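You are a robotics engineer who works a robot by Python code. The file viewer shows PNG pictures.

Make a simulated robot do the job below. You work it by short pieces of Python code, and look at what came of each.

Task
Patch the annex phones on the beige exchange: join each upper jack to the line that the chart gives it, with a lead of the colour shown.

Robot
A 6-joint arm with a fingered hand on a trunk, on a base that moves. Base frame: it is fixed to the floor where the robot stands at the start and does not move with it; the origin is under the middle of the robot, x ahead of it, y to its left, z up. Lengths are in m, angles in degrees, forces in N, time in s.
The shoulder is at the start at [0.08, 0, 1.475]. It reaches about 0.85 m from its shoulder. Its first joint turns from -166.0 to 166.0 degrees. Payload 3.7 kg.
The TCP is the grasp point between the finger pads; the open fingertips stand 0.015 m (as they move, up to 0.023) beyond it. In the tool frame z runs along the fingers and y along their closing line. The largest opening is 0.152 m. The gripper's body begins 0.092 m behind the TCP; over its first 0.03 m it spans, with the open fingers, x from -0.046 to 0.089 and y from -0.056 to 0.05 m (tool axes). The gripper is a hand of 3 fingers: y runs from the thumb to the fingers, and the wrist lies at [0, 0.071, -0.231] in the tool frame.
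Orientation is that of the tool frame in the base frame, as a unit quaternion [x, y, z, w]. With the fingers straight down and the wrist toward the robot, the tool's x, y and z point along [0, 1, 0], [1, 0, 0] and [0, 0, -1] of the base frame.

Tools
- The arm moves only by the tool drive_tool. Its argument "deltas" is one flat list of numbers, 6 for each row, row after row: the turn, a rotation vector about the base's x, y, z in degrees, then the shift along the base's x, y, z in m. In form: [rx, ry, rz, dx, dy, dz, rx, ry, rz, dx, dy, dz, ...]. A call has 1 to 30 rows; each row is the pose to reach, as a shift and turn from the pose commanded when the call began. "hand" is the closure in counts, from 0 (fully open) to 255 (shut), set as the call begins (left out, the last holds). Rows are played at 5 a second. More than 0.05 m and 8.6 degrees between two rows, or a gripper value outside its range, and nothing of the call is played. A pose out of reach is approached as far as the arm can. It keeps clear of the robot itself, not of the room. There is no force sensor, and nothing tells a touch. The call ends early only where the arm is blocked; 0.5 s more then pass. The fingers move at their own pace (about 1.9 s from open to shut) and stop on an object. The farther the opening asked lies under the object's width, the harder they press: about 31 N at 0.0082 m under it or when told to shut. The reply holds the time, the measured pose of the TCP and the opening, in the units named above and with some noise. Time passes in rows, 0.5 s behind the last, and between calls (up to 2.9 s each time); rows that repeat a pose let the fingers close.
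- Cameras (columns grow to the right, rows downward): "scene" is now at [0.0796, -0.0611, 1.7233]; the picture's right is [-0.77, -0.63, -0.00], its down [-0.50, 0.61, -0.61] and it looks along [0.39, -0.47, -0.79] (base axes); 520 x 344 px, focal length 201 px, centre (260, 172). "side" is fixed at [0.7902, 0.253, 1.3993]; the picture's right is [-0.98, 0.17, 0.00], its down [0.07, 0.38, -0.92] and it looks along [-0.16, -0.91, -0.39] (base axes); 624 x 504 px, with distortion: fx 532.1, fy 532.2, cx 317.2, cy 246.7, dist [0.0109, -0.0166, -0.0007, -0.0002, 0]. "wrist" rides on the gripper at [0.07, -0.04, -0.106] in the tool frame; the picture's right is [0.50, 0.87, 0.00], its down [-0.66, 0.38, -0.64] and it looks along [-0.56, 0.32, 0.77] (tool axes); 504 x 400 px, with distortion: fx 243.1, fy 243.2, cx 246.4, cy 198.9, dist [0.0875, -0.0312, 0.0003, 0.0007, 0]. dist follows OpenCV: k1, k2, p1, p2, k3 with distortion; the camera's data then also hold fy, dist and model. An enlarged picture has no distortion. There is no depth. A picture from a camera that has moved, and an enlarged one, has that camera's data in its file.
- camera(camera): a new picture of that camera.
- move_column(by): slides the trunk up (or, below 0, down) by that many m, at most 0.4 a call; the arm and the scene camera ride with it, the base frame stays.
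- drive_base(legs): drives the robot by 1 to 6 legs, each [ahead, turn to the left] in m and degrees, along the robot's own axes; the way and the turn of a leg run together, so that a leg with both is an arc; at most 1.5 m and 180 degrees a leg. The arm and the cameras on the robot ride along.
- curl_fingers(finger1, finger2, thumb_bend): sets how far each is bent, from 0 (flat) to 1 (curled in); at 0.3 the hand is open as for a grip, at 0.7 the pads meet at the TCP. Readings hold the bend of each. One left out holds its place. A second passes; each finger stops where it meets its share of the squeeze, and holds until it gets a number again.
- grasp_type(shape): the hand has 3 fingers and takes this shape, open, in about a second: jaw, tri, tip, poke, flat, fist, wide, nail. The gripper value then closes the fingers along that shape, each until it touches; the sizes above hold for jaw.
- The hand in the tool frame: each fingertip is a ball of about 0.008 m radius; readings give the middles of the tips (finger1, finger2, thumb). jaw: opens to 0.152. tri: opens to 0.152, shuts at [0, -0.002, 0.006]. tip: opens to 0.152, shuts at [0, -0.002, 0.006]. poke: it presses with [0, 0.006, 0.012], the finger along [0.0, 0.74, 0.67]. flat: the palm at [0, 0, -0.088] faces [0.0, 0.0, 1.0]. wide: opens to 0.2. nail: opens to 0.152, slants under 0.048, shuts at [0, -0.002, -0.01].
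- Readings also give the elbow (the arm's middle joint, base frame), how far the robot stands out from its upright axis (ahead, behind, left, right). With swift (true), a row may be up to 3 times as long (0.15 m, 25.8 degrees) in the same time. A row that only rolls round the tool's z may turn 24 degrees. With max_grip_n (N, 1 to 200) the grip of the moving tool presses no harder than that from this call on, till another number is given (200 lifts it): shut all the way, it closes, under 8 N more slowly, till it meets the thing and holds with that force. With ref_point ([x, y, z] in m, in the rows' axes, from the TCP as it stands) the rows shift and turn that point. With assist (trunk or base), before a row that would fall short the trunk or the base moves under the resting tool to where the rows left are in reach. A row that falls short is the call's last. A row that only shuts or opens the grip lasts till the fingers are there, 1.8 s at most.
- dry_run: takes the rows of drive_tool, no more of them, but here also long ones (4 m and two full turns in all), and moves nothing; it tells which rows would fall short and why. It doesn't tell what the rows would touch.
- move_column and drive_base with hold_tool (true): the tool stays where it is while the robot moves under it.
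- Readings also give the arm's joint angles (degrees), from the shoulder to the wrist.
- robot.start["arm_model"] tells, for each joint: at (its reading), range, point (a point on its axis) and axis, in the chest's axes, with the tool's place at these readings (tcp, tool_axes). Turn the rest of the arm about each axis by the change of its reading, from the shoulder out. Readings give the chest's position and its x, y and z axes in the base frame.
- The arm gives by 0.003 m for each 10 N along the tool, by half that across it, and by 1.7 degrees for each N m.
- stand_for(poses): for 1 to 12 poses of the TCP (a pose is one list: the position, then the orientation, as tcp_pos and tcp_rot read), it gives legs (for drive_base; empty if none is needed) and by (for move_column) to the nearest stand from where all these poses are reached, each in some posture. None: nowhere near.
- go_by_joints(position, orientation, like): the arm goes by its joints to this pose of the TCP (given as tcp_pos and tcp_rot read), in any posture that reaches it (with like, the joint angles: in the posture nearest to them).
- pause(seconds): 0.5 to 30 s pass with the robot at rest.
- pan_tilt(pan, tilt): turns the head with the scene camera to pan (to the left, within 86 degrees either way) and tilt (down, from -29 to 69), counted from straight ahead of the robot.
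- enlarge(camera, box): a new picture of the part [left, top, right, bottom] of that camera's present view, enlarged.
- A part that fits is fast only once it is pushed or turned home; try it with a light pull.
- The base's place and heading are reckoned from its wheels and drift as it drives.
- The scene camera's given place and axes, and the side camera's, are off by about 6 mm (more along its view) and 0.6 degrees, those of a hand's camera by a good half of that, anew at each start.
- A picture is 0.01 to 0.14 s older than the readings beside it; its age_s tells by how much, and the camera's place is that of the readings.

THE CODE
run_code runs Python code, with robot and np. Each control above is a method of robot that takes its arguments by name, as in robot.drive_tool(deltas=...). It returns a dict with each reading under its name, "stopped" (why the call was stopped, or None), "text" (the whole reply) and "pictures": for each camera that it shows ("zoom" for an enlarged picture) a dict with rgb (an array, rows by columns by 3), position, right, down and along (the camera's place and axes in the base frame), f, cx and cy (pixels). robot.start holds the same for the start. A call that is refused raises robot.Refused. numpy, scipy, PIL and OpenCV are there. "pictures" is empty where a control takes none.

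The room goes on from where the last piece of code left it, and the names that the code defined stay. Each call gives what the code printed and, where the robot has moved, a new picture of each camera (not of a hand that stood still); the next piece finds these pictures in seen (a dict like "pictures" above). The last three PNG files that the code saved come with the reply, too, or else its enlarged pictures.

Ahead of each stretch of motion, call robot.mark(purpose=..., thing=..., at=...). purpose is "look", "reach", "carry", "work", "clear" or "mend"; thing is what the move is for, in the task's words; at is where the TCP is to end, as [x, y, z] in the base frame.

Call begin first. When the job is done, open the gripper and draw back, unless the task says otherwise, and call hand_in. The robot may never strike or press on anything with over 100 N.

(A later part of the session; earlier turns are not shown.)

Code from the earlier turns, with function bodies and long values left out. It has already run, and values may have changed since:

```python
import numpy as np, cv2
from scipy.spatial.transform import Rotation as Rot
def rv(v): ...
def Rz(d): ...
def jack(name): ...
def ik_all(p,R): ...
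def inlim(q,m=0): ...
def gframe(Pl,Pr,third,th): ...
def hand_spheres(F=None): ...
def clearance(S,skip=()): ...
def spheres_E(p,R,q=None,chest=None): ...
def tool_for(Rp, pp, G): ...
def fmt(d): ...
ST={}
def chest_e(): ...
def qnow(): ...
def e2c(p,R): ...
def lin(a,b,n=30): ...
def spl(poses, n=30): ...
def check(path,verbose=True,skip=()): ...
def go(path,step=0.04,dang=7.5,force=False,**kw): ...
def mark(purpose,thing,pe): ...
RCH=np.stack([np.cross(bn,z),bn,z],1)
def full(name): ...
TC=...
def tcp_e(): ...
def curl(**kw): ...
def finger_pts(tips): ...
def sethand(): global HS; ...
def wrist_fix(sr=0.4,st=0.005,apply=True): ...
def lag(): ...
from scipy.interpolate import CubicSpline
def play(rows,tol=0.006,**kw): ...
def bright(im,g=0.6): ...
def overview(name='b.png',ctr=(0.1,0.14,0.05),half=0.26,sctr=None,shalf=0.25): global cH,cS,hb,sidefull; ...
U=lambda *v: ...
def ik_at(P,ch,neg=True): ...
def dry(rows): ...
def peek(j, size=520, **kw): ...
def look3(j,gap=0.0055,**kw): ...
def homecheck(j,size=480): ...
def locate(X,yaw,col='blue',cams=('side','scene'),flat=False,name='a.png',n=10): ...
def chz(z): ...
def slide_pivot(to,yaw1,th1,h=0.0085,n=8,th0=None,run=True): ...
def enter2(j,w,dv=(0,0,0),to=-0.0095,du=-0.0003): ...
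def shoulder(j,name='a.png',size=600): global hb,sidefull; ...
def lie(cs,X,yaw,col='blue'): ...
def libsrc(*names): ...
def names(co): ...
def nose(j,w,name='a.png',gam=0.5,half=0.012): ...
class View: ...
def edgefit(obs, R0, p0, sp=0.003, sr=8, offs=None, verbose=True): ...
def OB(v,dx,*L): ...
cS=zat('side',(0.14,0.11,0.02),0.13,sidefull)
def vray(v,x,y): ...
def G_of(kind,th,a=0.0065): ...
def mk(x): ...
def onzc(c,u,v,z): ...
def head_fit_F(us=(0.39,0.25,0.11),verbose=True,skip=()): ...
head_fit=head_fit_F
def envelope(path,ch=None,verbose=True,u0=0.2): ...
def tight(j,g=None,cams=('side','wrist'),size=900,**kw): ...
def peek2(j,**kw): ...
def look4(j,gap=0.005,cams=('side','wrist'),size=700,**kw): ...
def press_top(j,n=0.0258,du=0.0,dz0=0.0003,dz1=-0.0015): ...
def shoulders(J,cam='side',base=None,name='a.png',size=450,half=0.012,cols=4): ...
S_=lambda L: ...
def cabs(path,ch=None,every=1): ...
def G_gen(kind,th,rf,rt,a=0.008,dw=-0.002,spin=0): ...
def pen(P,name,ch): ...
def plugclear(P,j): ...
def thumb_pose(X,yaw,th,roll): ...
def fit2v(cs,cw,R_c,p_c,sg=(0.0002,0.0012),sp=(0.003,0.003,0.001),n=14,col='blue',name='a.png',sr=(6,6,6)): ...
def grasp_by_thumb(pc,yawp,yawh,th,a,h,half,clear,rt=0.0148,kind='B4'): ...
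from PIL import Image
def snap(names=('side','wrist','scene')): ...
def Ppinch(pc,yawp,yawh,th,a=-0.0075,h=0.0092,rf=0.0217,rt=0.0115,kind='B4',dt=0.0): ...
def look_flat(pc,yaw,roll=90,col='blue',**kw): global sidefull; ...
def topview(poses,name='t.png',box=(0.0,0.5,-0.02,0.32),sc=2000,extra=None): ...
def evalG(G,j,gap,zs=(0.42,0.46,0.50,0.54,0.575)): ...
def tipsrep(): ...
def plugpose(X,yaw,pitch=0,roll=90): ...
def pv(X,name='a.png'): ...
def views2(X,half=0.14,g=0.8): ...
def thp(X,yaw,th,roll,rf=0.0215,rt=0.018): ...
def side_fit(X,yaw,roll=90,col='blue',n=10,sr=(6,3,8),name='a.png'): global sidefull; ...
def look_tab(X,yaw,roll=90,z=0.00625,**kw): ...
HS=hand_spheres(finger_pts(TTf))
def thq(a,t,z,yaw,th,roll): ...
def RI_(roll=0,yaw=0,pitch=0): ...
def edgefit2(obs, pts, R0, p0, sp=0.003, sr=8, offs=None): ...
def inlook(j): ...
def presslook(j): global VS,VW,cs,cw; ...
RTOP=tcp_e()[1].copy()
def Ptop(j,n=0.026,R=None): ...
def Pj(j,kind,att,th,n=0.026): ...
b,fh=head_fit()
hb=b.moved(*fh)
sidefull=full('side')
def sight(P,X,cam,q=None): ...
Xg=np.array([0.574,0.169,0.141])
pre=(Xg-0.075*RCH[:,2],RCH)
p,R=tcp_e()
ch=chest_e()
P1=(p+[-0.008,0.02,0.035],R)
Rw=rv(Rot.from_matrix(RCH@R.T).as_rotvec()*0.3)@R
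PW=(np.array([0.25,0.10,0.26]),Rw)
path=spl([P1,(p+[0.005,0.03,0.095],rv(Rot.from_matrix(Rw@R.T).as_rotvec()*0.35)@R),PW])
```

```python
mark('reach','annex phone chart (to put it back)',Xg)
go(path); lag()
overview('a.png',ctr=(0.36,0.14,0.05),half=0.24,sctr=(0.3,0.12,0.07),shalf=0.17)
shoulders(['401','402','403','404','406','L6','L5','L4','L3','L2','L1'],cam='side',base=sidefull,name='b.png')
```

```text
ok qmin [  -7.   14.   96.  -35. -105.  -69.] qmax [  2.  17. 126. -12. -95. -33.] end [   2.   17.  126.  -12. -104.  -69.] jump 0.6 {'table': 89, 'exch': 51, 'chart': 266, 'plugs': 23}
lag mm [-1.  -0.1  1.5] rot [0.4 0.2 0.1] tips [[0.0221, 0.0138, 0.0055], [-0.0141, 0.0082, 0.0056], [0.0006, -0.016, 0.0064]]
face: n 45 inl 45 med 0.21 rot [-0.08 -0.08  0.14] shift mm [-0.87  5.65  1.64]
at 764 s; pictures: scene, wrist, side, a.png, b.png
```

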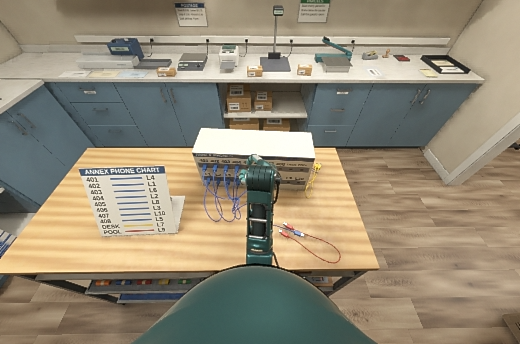

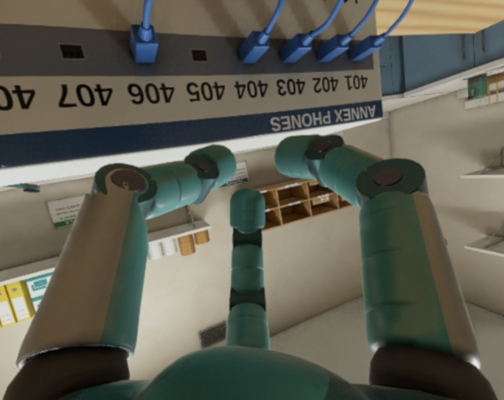

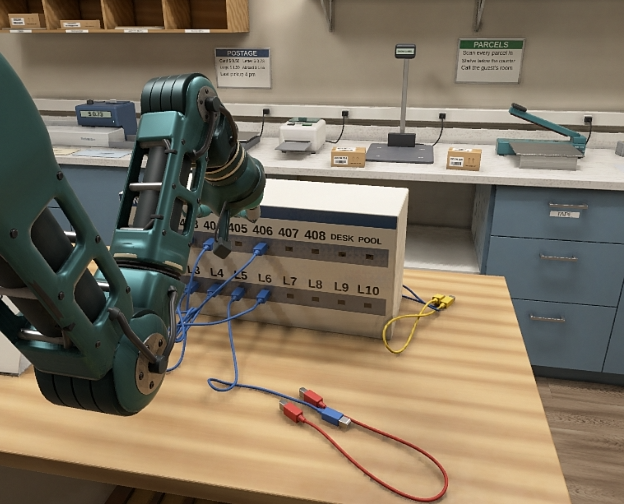

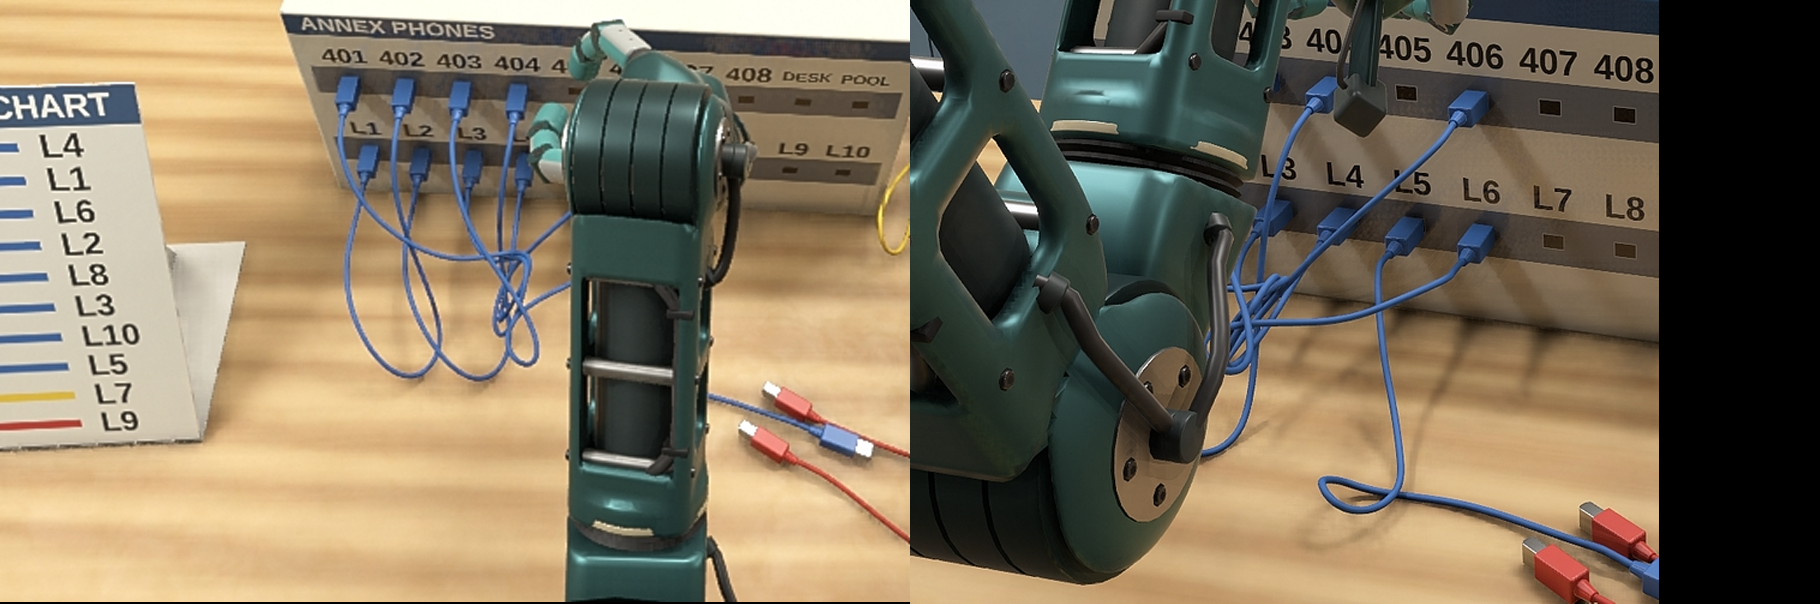

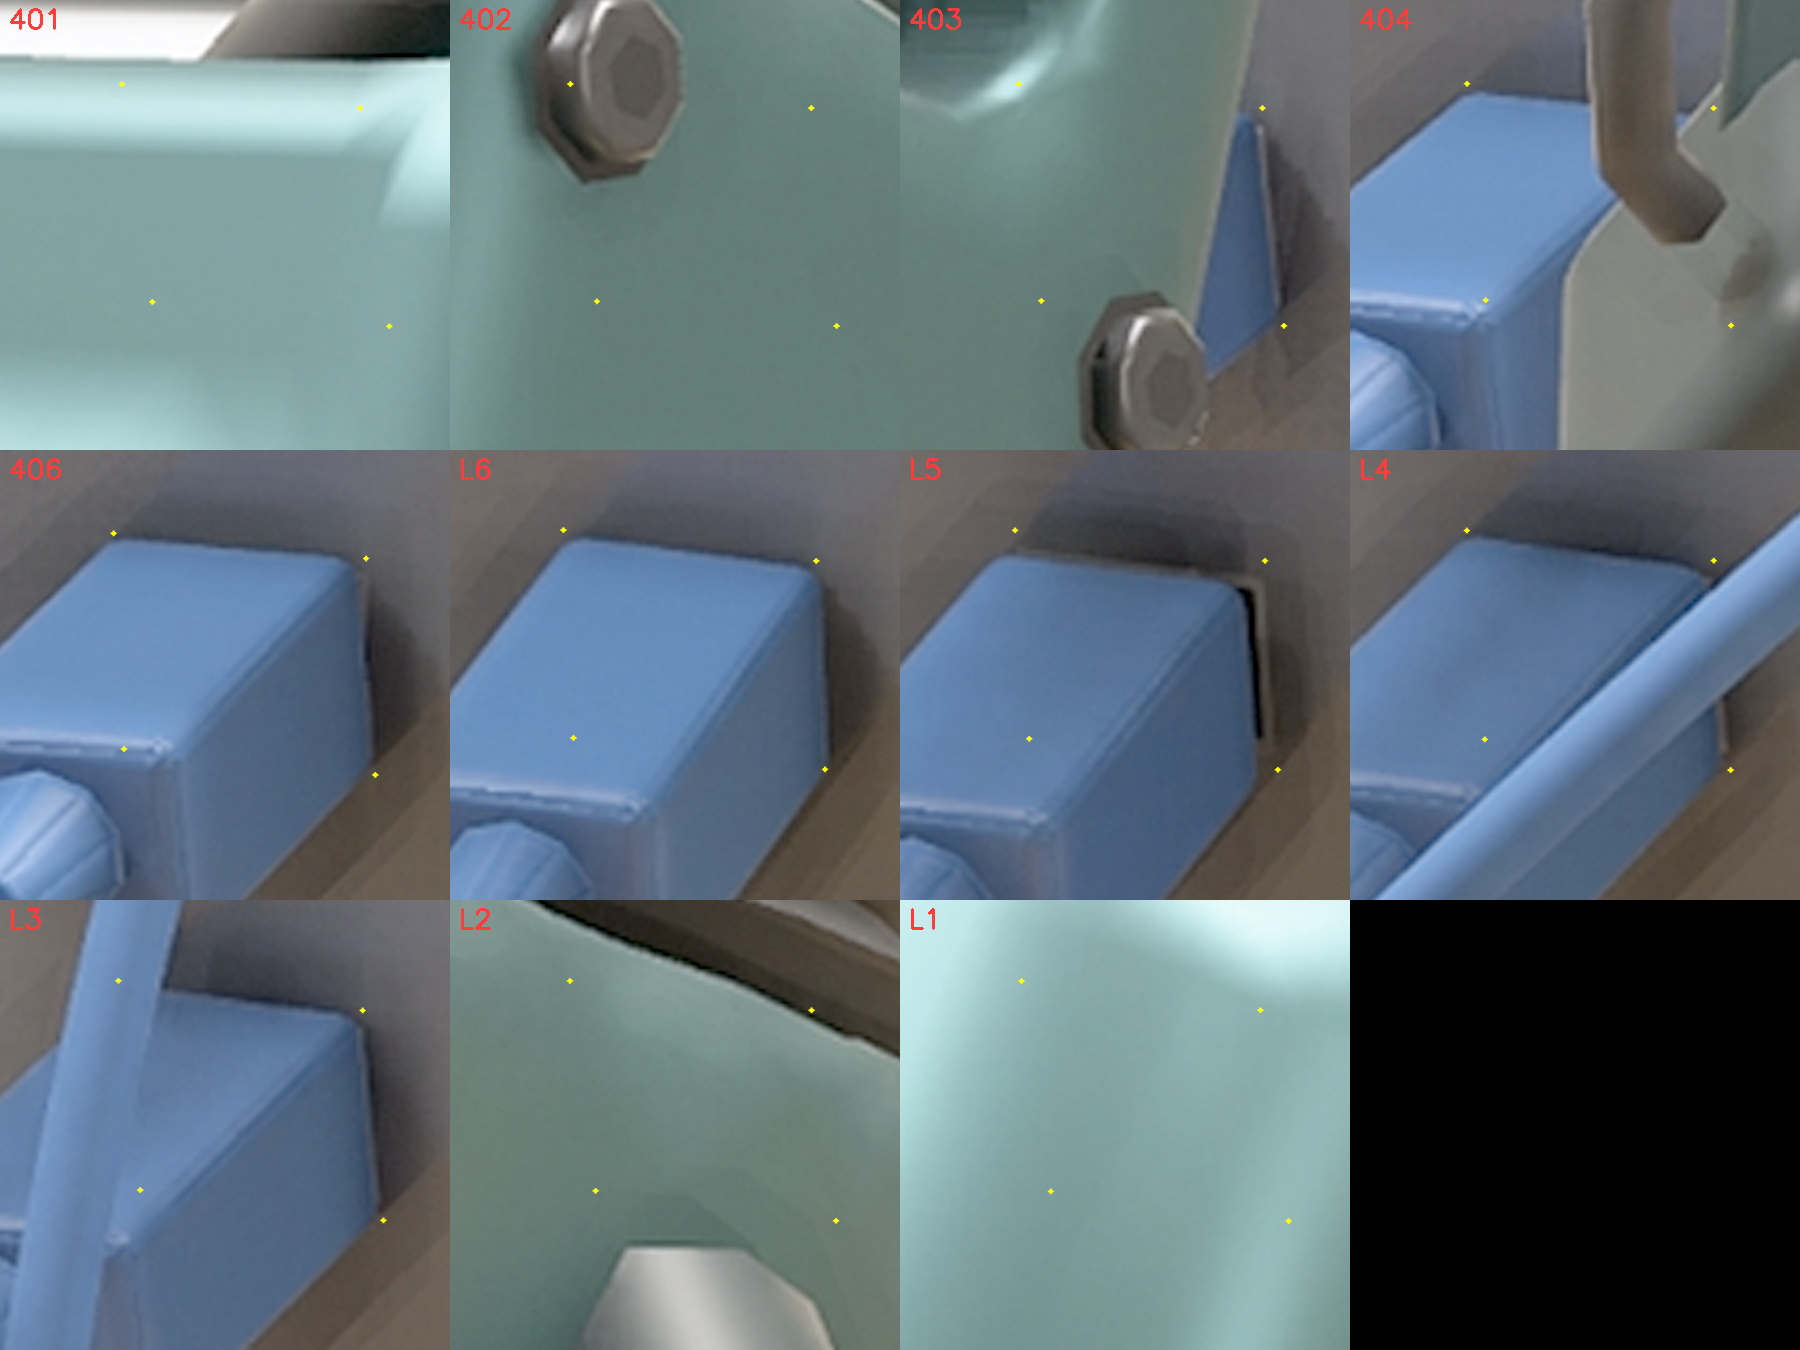

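```python
Kw=np.array([[243.1,0,246.4],[0,243.2,198.9],[0,0,1]]); Dw=np.array([0.0875,-0.0312,0.0003,0.0007,0])
def wrays(P,px):
    Rc=P[1]@TC[0]; tc=P[0]+P[1]@TC[1]; n=cv2.undistortPoints(np.array(px,float).reshape(-1,1,2),Kw,Dw).reshape(-1,2)
    return tc,np.c_[n,np.ones(len(n))]@Rc.T
def curve3(o1,D1,o2,D2):
    # for each ray of view 1: its meeting with the surface spanned by the rays of view 2
    D2=D2/np.linalg.norm(D2,axis=1)[:,None]; s=np.linspace(-0.5,len(D2)-0.5,400); i=np.clip(s.astype(int),0,len(D2)-2); E2=D2[i]+(D2[i+1]-D2[i])*(s-i)[:,None]; out=[]
    for d in D1:
        d=d/np.linalg.norm(d); n=np.cross(d,E2); n/=np.linalg.norm(n,axis=1)[:,None]; e=np.abs(n@(o2-o1)); k=e.argmin()
        t=np.linalg.lstsq(np.c_[d,-E2[k]],o2-o1,rcond=None)[0]; out.append(np.r_[o1+d*t[0],e[k]])
    return np.array(out)
def srays(c,px): 
    px=np.array(px,float); return c.t,np.c_[(px[:,0]-c.cx)/c.f,(px[:,1]-c.cy)/c.f,np.ones(len(px))]@c.R.T
Pold=(np.array([0.2026,0.0719,0.1073]),RTOP)
S_px={'D':[(1455,125),(1400,180),(1340,235),(1290,280),(1250,325)],'F':[(1460,265),(1430,290),(1380,310),(1320,322),(1250,322)],'E':[(1385,258),(1378,300),(1385,370),(1398,440)]}
W_px={'D':[(600,497),(650,460),(710,417),(830,320),(900,250),(1000,145)],'F':[(555,212),(600,175),(700,95),(800,35),(860,0)],'E':[(720,200),(730,170),(718,90),(702,0)]}
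STR={}
for k in S_px:
    a=srays(cS,(np.array(S_px[k])-[910,0])/1.2); b=wrays(Pold,np.array(W_px[k])/2)
    STR[k]=curve3(*a,*b); print(k,(STR[k]*1e3).round().tolist())
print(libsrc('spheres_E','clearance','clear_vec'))
```

```text
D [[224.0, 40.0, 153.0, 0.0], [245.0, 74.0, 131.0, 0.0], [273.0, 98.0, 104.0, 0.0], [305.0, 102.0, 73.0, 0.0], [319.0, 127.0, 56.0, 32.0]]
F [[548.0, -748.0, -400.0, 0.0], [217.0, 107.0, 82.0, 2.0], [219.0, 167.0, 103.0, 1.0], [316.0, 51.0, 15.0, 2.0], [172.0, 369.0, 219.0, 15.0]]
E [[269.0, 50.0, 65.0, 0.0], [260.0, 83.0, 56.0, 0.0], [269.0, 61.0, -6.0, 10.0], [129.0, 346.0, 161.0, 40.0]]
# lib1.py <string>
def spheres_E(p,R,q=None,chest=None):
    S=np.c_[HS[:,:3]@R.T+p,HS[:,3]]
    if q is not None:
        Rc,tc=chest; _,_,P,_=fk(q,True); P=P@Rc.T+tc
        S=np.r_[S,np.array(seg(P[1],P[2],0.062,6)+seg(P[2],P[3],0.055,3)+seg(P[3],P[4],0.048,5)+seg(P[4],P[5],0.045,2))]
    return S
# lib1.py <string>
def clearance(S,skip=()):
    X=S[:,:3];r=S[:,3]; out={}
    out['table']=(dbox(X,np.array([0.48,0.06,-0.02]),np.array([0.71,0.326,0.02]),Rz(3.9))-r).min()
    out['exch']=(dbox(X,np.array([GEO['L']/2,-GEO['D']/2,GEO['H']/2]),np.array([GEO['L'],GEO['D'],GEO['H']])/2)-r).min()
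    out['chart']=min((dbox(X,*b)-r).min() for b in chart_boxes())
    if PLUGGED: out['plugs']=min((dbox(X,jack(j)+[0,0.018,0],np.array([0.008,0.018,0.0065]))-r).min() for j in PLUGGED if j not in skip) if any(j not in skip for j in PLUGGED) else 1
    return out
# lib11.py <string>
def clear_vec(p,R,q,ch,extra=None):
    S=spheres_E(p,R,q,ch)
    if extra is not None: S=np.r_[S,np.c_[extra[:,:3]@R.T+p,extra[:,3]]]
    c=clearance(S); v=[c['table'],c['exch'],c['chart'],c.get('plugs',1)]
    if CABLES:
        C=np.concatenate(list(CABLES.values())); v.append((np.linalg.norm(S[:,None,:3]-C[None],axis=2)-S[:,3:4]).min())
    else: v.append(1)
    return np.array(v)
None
at 764 s; pictures: none, as the robot has not moved
```

```python
def dens(C,step=0.004):
    C=np.array(C,float); d=np.r_[0,np.cumsum(np.linalg.norm(np.diff(C,axis=0),axis=1))]; return CubicSpline(d,C)(np.arange(0,d[-1],step))
Dst=dens([(0.225,0.03,0.152),(0.227,0.045,0.151),(0.245,0.074,0.131),(0.273,0.098,0.104),(0.305,0.11,0.073),(0.325,0.13,0.05),(0.33,0.17,0.02)])
Fst=dens([(0.225,0.035,0.0625),(0.228,0.055,0.06),(0.25,0.085,0.056),(0.28,0.11,0.05),(0.31,0.14,0.04)])
Bst=dens([(0.317,0.035,0.152),(0.318,0.06,0.145),(0.32,0.11,0.11),(0.31,0.17,0.06),(0.32,0.22,0.02)])
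HS0=HS.copy(); HSc=hand_spheres(finger_pts([[0.0089,0.0049,0.0055],[-0.0141,0.0082,0.0056],[0,-0.0096,0.007]]))
Gp=gframe(np.array([0.0089,0.0049,0.0055]),np.array([0,-0.0096,0.007]),1,47); gpc=Gp[1]; print(gpc)
def Ppress(j,roll,th,n=0.035,dz=0.002):
    G=gframe(np.array([0.0089,0.0049,0.0055]),np.array([0,-0.0096,0.007]),1,th)
    return tool_for(rv([0,np.radians(-roll),0])@Rz(-90),jack(j)+[0,n,dz],G)
HS=HSc; ch=chest_e()
for roll in (0,20,40,60,80):
    for th in (42,50,58,66):
        P=Ppress('L5',roll,th); q=ik_at(P,ch); S=spheres_E(*P,None,ch)[:-2]
        pe=lambda C:round(1e3*(np.linalg.norm(S[:,None,:3]-C[None],axis=2)-S[:,3:4]).min())
        print(roll,th,'z',P[1][:,2].round(2),None if q is None else (q.round(),inlim(q,2)),'D',pe(Dst),'F',pe(Fst),'B',pe(Bst),'L6',plugclear(P,'L6')[0],'L4',plugclear(P,'L4')[0],'406',plugclear(P,'406')[0],'table',round(1e3*clearance(spheres_E(*P,q,ch))['table']))
HS=HS0
```

```text
[ 0.0044 -0.0023  0.0063]
0 42 z [-0.09 -0.67 -0.74] (array([-16.,  30.,  67., -41., -94., -28.]), True) D 8 F 13 B -2 L6 19 L4 14 406 31 table 56
0 50 z [-0.09 -0.76 -0.64] (array([-17.,  25.,  71., -44., -89., -21.]), True) D 12 F 9 B -1 L6 19 L4 14 406 32 table 56
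0 58 z [-0.09 -0.84 -0.53] (array([-19.,  21.,  73., -47., -83., -14.]), True) D 6 F 5 B -3 L6 19 L4 14 406 35 table 44
0 66 z [-0.09 -0.91 -0.41] (array([-20.,  18.,  72., -52., -76.,  -4.]), True) D 0 F -1 B -4 L6 19 L4 14 406 40 table 24
20 42 z [ 0.17 -0.67 -0.73] (array([ -7.,  26.,  76., -21., -92., -33.]), True) D 2 F 4 B 14 L6 16 L4 20 406 8 table 54
20 50 z [ 0.14 -0.76 -0.63] (array([ -9.,  21.,  80., -23., -86., -26.]), True) D 0 F -1 B 12 L6 17 L4 19 406 12 table 53
20 58 z [ 0.1  -0.84 -0.53] (array([-11.,  17.,  82., -27., -79., -18.]), True) D -4 F -6 B 10 L6 19 L4 18 406 18 table 48
20 66 z [ 0.06 -0.91 -0.41] (array([-13.,  14.,  81., -32., -72.,  -9.]), True) D -5 F -9 B 7 L6 20 L4 16 406 25 table 30
40 42 z [ 0.41 -0.67 -0.62] (array([  2.,  25.,  77.,   1., -88., -37.]), True) D 4 F -8 B 25 L6 17 L4 24 406 8 table 48
40 50 z [ 0.34 -0.76 -0.55] (array([  0.,  20.,  82.,  -1., -82., -30.]), True) D 3 F -9 B 24 L6 18 L4 24 406 14 table 44
40 58 z [ 0.27 -0.84 -0.46] (array([ -2.,  15.,  84.,  -5., -75., -23.]), True) D 2 F -5 B 21 L6 18 L4 23 406 19 table 39
40 66 z [ 0.19 -0.91 -0.37] (array([ -5.,  12.,  85., -10., -67., -13.]), True) D 1 F 0 B 17 L6 18 L4 22 406 25 table 33
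60 42 z [ 0.6  -0.67 -0.45] (array([ 11.,  25.,  68.,  22., -83., -44.]), True) D -8 F -1 B 38 L6 5 L4 27 406 31 table 35
60 50 z [ 0.51 -0.76 -0.4 ] (array([  9.,  20.,  75.,  21., -77., -37.]), True) D -7 F 1 B 34 L6 6 L4 27 406 33 table 32
60 58 z [ 0.41 -0.84 -0.34] (array([  7.,  15.,  79.,  18., -70., -29.]), True) D -6 F 4 B 30 L6 6 L4 27 406 37 table 28
60 66 z [ 0.31 -0.91 -0.28] (array([  3.,  12.,  82.,  14., -62., -20.]), True) D -5 F 6 B 26 L6 8 L4 27 406 42 table 25
80 42 z [ 0.71 -0.67 -0.22] (array([ 17.,  31.,  47.,  44., -77., -58.]), True) D 0 F 7 B 54 L6 -6 L4 30 406 51 table 23
80 50 z [ 0.62 -0.76 -0.2 ] (array([ 16.,  23.,  58.,  44., -73., -48.]), True) D -4 F 3 B 48 L6 -7 L4 30 406 56 table 22
80 58 z [ 0.5  -0.84 -0.18] (array([ 13.,  18.,  67.,  42., -66., -40.]), True) D -7 F 1 B 42 L6 -7 L4 30 406 59 table 21
80 66 z [ 0.38 -0.91 -0.16] (array([ 10.,  13.,  72.,  39., -59., -30.]), True) D -8 F 1 B 37 L6 -2 L4 30 406 62 table 19
at 764 s; pictures: none, as the robot has not moved
```

```python
PP=Ppress('L5',6,48,n=0.042,dz=0.003)
ax=PP[1][:,2]
HS=hand_spheres(finger_pts([[0.0221,0.0138,0.0055],[-0.0141,0.0082,0.0056],[0,-0.027,0.0064]]))
for s in (0.12,0.1,0.08,0.07,0.06,0.05,0.04,0.02,0):
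    P=(PP[0]-ax*s,PP[1]); S=spheres_E(*P,None,ch)[:-2]; Dm=np.linalg.norm(S[:,None,:3]-Dst[None],axis=2)-S[:,3:4]
    L=(Dst-P[0])@P[1]; k=np.argmin(np.hypot(L[:,0],L[:,1]))
    print(s,round(1e3*Dm.min()),np.unravel_index(Dm.argmin(),Dm.shape)[0],(L[k]*1e3).round(),round(1e3*(np.linalg.norm(S[:,None,:3]-Bst[None],axis=2)-S[:,3:4]).min()),ik_at(P,ch).round())
sethand()
PA=(PP[0]-ax*0.105,PP[1])
path=spl([(0.5*(tcp_e()[0]+PA[0])+[0,0.005,0.008],rv(Rot.from_matrix(PA[1]@tcp_e()[1].T).as_rotvec()*0.65)@tcp_e()[1]),PA]); print(check(path))
```

```text
0.12 47 39 [ 0. -8. 58.] 39 [ -20.   13.  110.  -41. -112.  -37.]
0.1 28 25 [ 0. -8. 38.] 24 [ -19.   14.  106.  -40. -109.  -35.]
0.08 13 25 [ 0. -8. 18.] 9 [ -18.   16.  100.  -39. -105.  -33.]
0.07 9 25 [ 0. -8.  8.] 3 [ -18.   16.   98.  -39. -104.  -32.]
0.06 10 11 [ 0. -8. -2.] 0 [ -17.   17.   95.  -38. -102.  -31.]
0.05 11 10 [  0.  -8. -12.] -3 [ -17.   18.   92.  -38. -100.  -30.]
0.04 12 8 [  0.  -8. -22.] -5 [-16.  19.  89. -38. -98. -29.]
0.02 15 6 [  0.  -8. -42.] -8 [-16.  21.  83. -37. -95. -27.]
0 13 3 [  0.  -8. -62.] 0 [-15.  23.  76. -37. -91. -25.]
ok qmin [ -19.   14.  107.  -40. -111.  -69.] qmax [   1.   17.  126.  -13. -104.  -35.] end [ -19.   14.  107.  -40. -110.  -35.] jump 0.9 {'table': 124, 'exch': 89, 'chart': 221, 'plugs': 70}
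(np.True_, {'table': np.float64(0.12414359180973591), 'exch': np.float64(0.08889847736815637), 'chart': np.float64(0.22108013980849733), 'plugs': np.float64(0.07035664437913797)})
at 764 s; pictures: none, as the robot has not moved
```

```python
ST['what']='blue lead for 408-L5'
mark('mend','blue lead for 408-L5: press the L5 plug home again',PP[0])
curl(thumb_bend=0.625); tipsrep(); sethand()
go(path); lag(); f=wrist_fix(sr=0.3,st=0.004)
def wover(curves,name='a.png',pts=()):
    pic=robot.camera(camera='wrist')['pictures']['wrist']; im=cv2.resize(pic['rgb'],None,fx=2.5,fy=2.5,interpolation=cv2.INTER_CUBIC); p,R=tcp_e(); Rc=R@TC[0]; tc=p+R@TC[1]
    for C,col in list(zip(curves,[(255,255,0),(255,0,255),(0,255,0),(255,128,0),(0,255,255)]))+[(np.array([x]),(255,0,0)) for x in pts]:
        L=(np.array(C)-tc)@Rc; L=L[L[:,2]>0.01]
        if len(L)==0: continue
        uv=cv2.projectPoints(L,np.zeros(3),np.zeros(3),Kw,Dw)[0].reshape(-1,2)
        for x in uv:
            if np.abs(x).max()<2000: cv2.circle(im,tuple(int(v) for v in (x+0.5)*2.5),3,col,-1)
    Image.fromarray(bright(im,0.75)).save(name)
wover([Dst,Fst,Bst])
```

```text
[0.61, 0.66, 0.62] [[22.1, 13.8, 5.5], [-14.1, 8.2, 5.6], [0.1, -23.6, 5.0]] apart 43.4
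ok qmin [ -19.   14.  107.  -40. -111.  -69.] qmax [   1.   17.  126.  -13. -104.  -35.] end [ -19.   14.  107.  -40. -110.  -35.] jump 0.9 {'table': 123, 'exch': 89, 'chart': 221, 'plugs': 70}
lag mm [0.7 1.6 1.6] rot [0.3 0.1 0.1] tips [[0.0221, 0.0138, 0.0055], [-0.0141, 0.0082, 0.0056], [0.0001, -0.0236, 0.005]]
face: n 16 inl 16 med 0.4 rot [0.07 0.01 0.13] shift mm [-2.04  1.04  1.16]
at 767 s; pictures: scene, wrist, side, a.png
```

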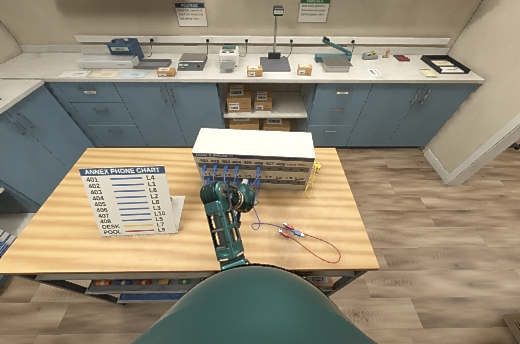

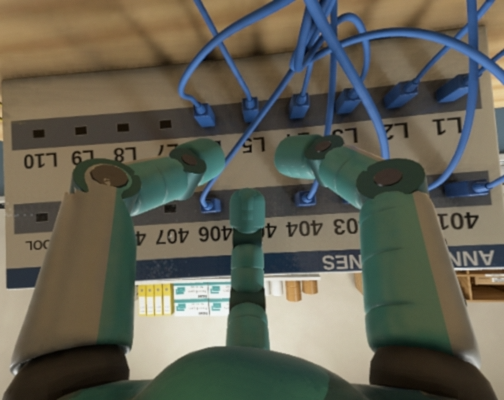

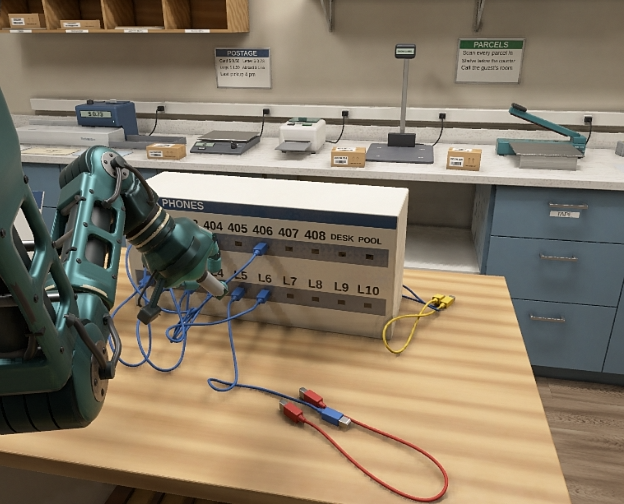

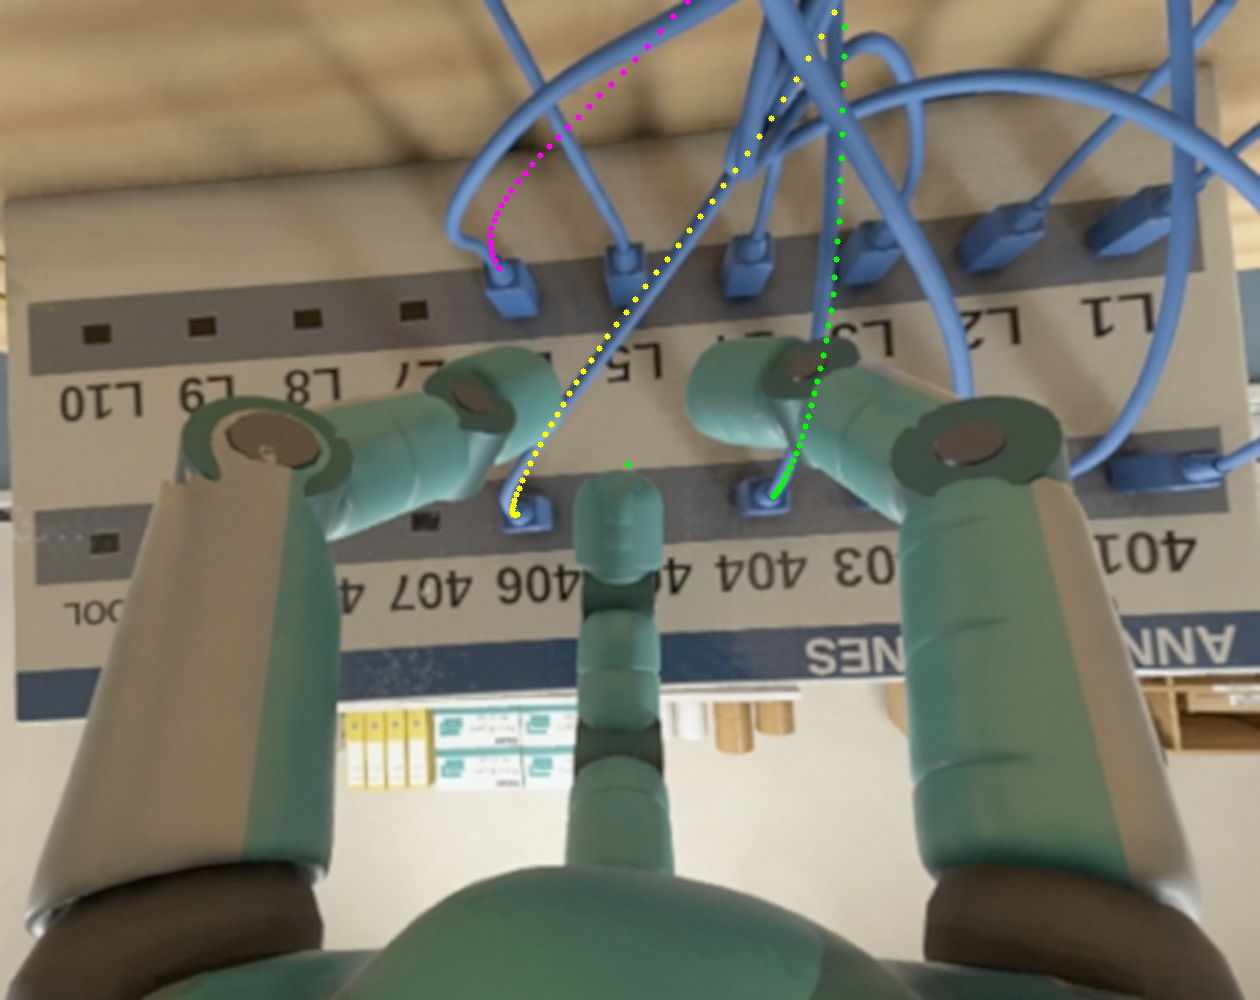

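```python
go(lin(tcp_e(),PP,20),step=0.025); lag()
w=look4('L5',gap=0.002,size=800)
p,R=tcp_e(); print('gp-jack',((p+R@gpc-jack('L5'))*1e3).round(1))
```

```text
ok qmin [ -19.   14.   76.  -40. -109.  -35.] qmax [-15.  23. 106. -37. -91. -25.] end [-15.  23.  76. -37. -91. -25.] jump 1.9 {'table': 52, 'exch': 20, 'chart': 188, 'plugs': 5}
lag mm [ 1.9 -2.6  0.2] rot [ 0.3 -0.2 -0.2] tips [[0.0221, 0.0138, 0.0055], [-0.0141, 0.0082, 0.0056], [0.0001, -0.0236, 0.005]]
face: n 7 inl 7 med 0.26 rot [ 0.15 -0.07 -0.2 ] shift mm [ 2.12 -1.36  0.78]
score 52.2 n [18, 49] med 0.57 offsets [[0.2, 0.1, 0.0], [-0.3, -0.2, 0.0]]
   tip-jack [  0.23 -10.15   1.  ] angles [1.4 0.8 2.2]
   pinch in plug [[-27.6, 0.6, -25.7], [-32.1, -0.5, 17.5]]
   shoulder gap 2.53 rear-jack [-0.3 29.8 -0.5]
gp-jack [ 1.7 40.7  3.4]
at 769 s; pictures: scene, wrist, side, a.png
```

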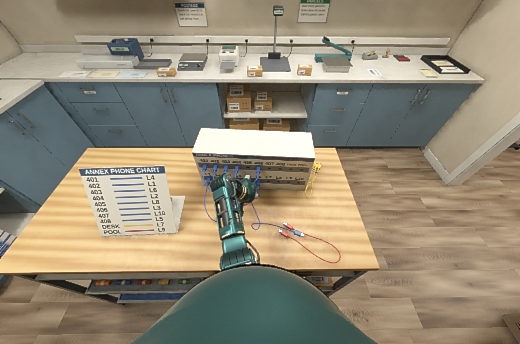

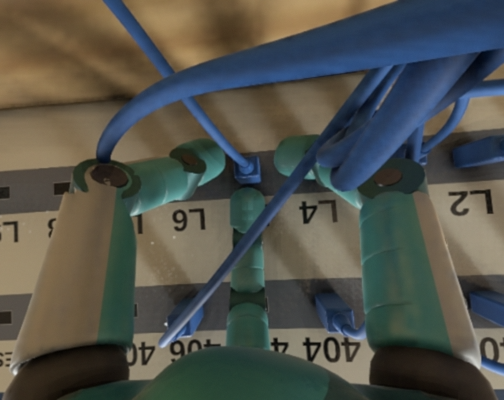

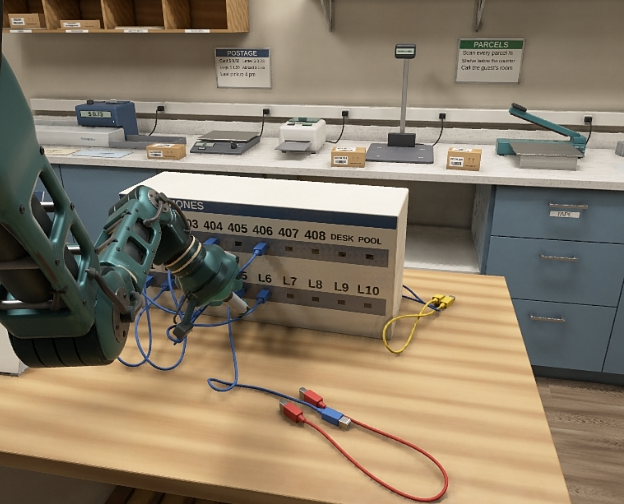

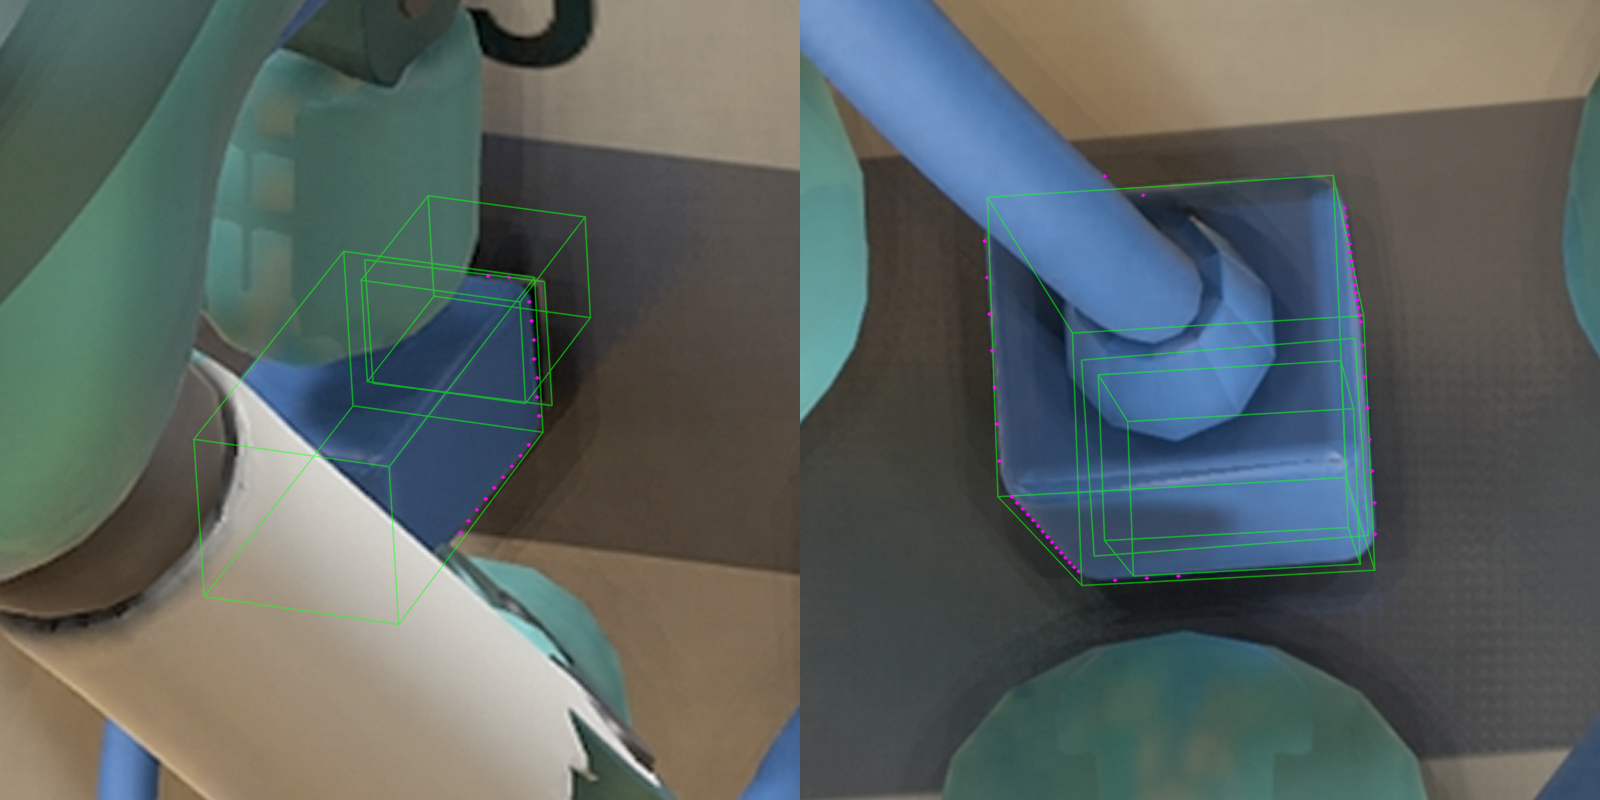

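```python
p,R=tcp_e(); e=jack('L5')+[0.0,0.0405,0.002]-(p+R@gpc)
play([(p+e,R)])
curl(finger1=0.74,thumb_bend=0.70); tipsrep(); sethand()
p,R=tcp_e()
rows=[(p+[-0.0002,-0.005,0.0003],R),(p+[-0.0005,-0.009,0.0006],R),(p+[-0.0007,-0.0125,0.001],R),(p+[-0.0007,-0.0145,0.0012],R)]
print(check(rows)[0]); play(rows,tol=0.014); lag(); tipsrep(); presslook('L5')
```

```text
[0.7, 0.66, 0.69] [[8.0, 3.9, 4.9], [-14.1, 8.2, 5.6], [0.2, -9.8, 5.1]] apart 15.8
ok qmin [-15.  25.  71. -37. -90. -24.] qmax [-14.  27.  73. -37. -89. -24.] end [-14.  27.  71. -37. -89. -24.] jump 2.0 {'table': 57, 'exch': 4, 'chart': 185, 'plugs': -9}
True
lag mm [ 1.4 11.7 -0.8] rot [1.1 0.  0.3] tips [[0.0076, 0.0051, 0.0041], [-0.0141, 0.0082, 0.0056], [-0.0002, -0.0114, 0.0082]]
[0.7, 0.66, 0.7] [[7.6, 5.1, 4.1], [-14.1, 8.2, 5.6], [-0.2, -11.4, 8.2]] apart 18.7
face: n 6 inl 6 med 0.52 rot [-0.24  0.11 -0.03] shift mm [-0.35 -0.02 -0.31]
gp-jack [ 1.4 37.5  2.3] cmd [ 0.4 25.8  2.9]
at 772 s; pictures: scene, wrist, side, a.png
```

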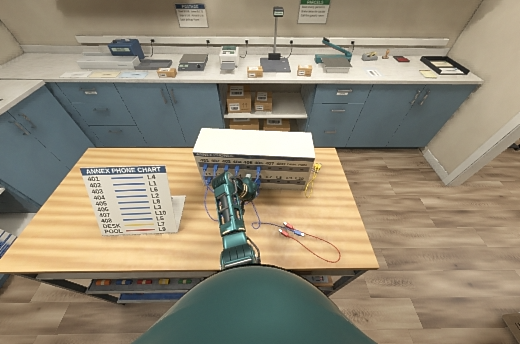

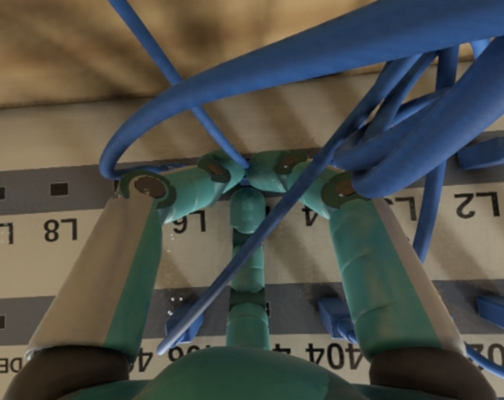

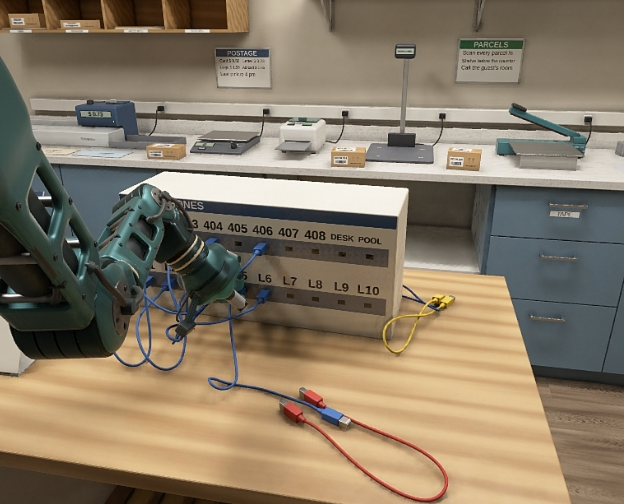

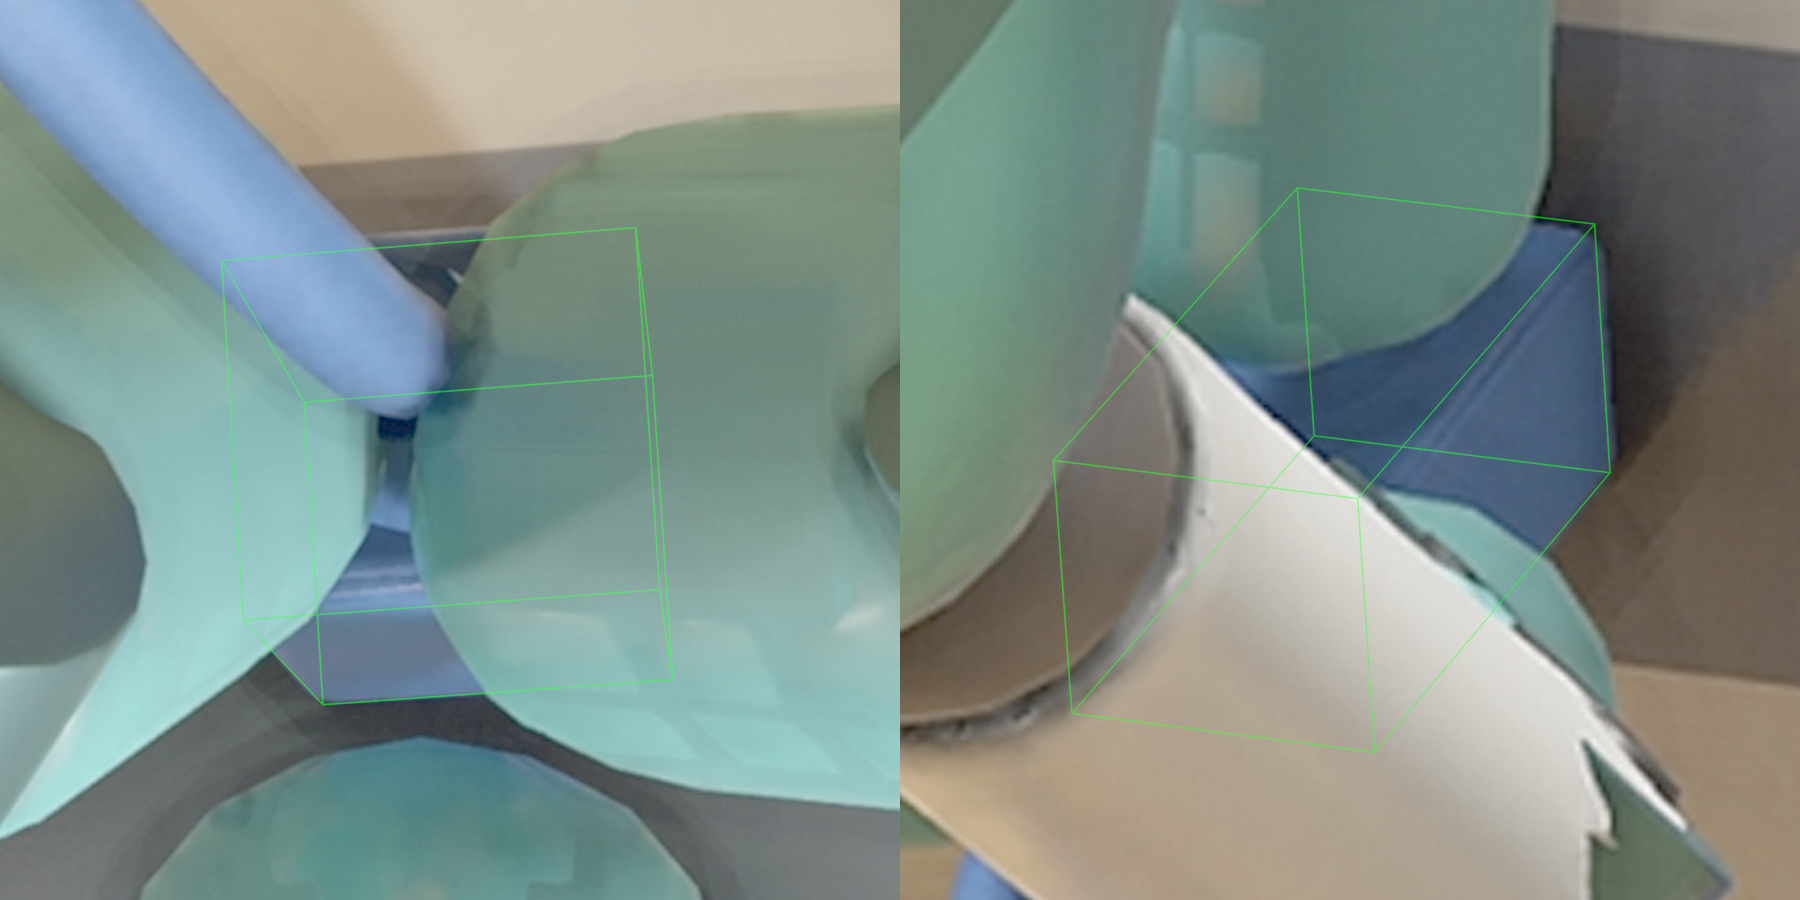

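```python
p,R=tcp_e()
mark('clear','blue lead for 408-L5 in jack L5',PA[0])
play([(p+[0.0004,0.007,-0.0004],R),(p+[0.0008,0.015,-0.0005],R)],tol=0.014); lag()
curl(finger1=0.625,thumb_bend=0.625); tipsrep(); sethand()
w=look4('L5',gap=0.0003,size=700)
go(lin(tcp_e(),(PP[0]-ax*0.12,PP[1]),20),step=0.025); lag(); f=wrist_fix(sr=0.3,st=0.004); wover([Dst],'b.png')
```

```text
lag mm [-1.9 -1.4  0.1] rot [0.1 0.  0. ] tips [[0.0082, 0.0052, 0.0058], [-0.0141, 0.0082, 0.0056], [0.0003, -0.0068, 0.0073]]
[0.62, 0.66, 0.61] [[21.2, 12.2, 6.0], [-14.1, 8.2, 5.6], [0.1, -23.6, 5.1]] apart 41.6
face: n 7 inl 7 med 0.23 rot [ 0.13  0.05 -0.06] shift mm [-1.66  0.52  0.51]
score 50.2 n [17, 47] med 0.51 offsets [[0.2, 0.1, 0.0], [-0.4, -0.2, -0.0]]
   tip-jack [ -0.2  -11.83   1.29] angles [1.9 1.4 3.2]
   pinch in plug [[-29.8, 0.3, -21.5], [-34.9, 0.1, 19.8]]
   shoulder gap 0.82 rear-jack [-1.1 28.1 -0.9]
ok qmin [ -20.   13.   78.  -41. -112.  -37.] qmax [-15.  23. 111. -37. -92. -26.] end [ -20.   13.  111.  -41. -112.  -37.] jump 2.5 {'table': 56, 'exch': 24, 'chart': 191, 'plugs': 9}
lag mm [ 1.8 -0.5 -1.2] rot [ 0.4 -0.   0.2] tips [[0.0212, 0.0122, 0.006], [-0.0141, 0.0082, 0.0056], [0.0001, -0.0236, 0.0051]]
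face: n 16 inl 16 med 0.29 rot [ 0.17 -0.05  0.28] shift mm [ 1.07 -0.3  -0.79]
at 775 s; pictures: scene, wrist, side, a.png, b.png
```

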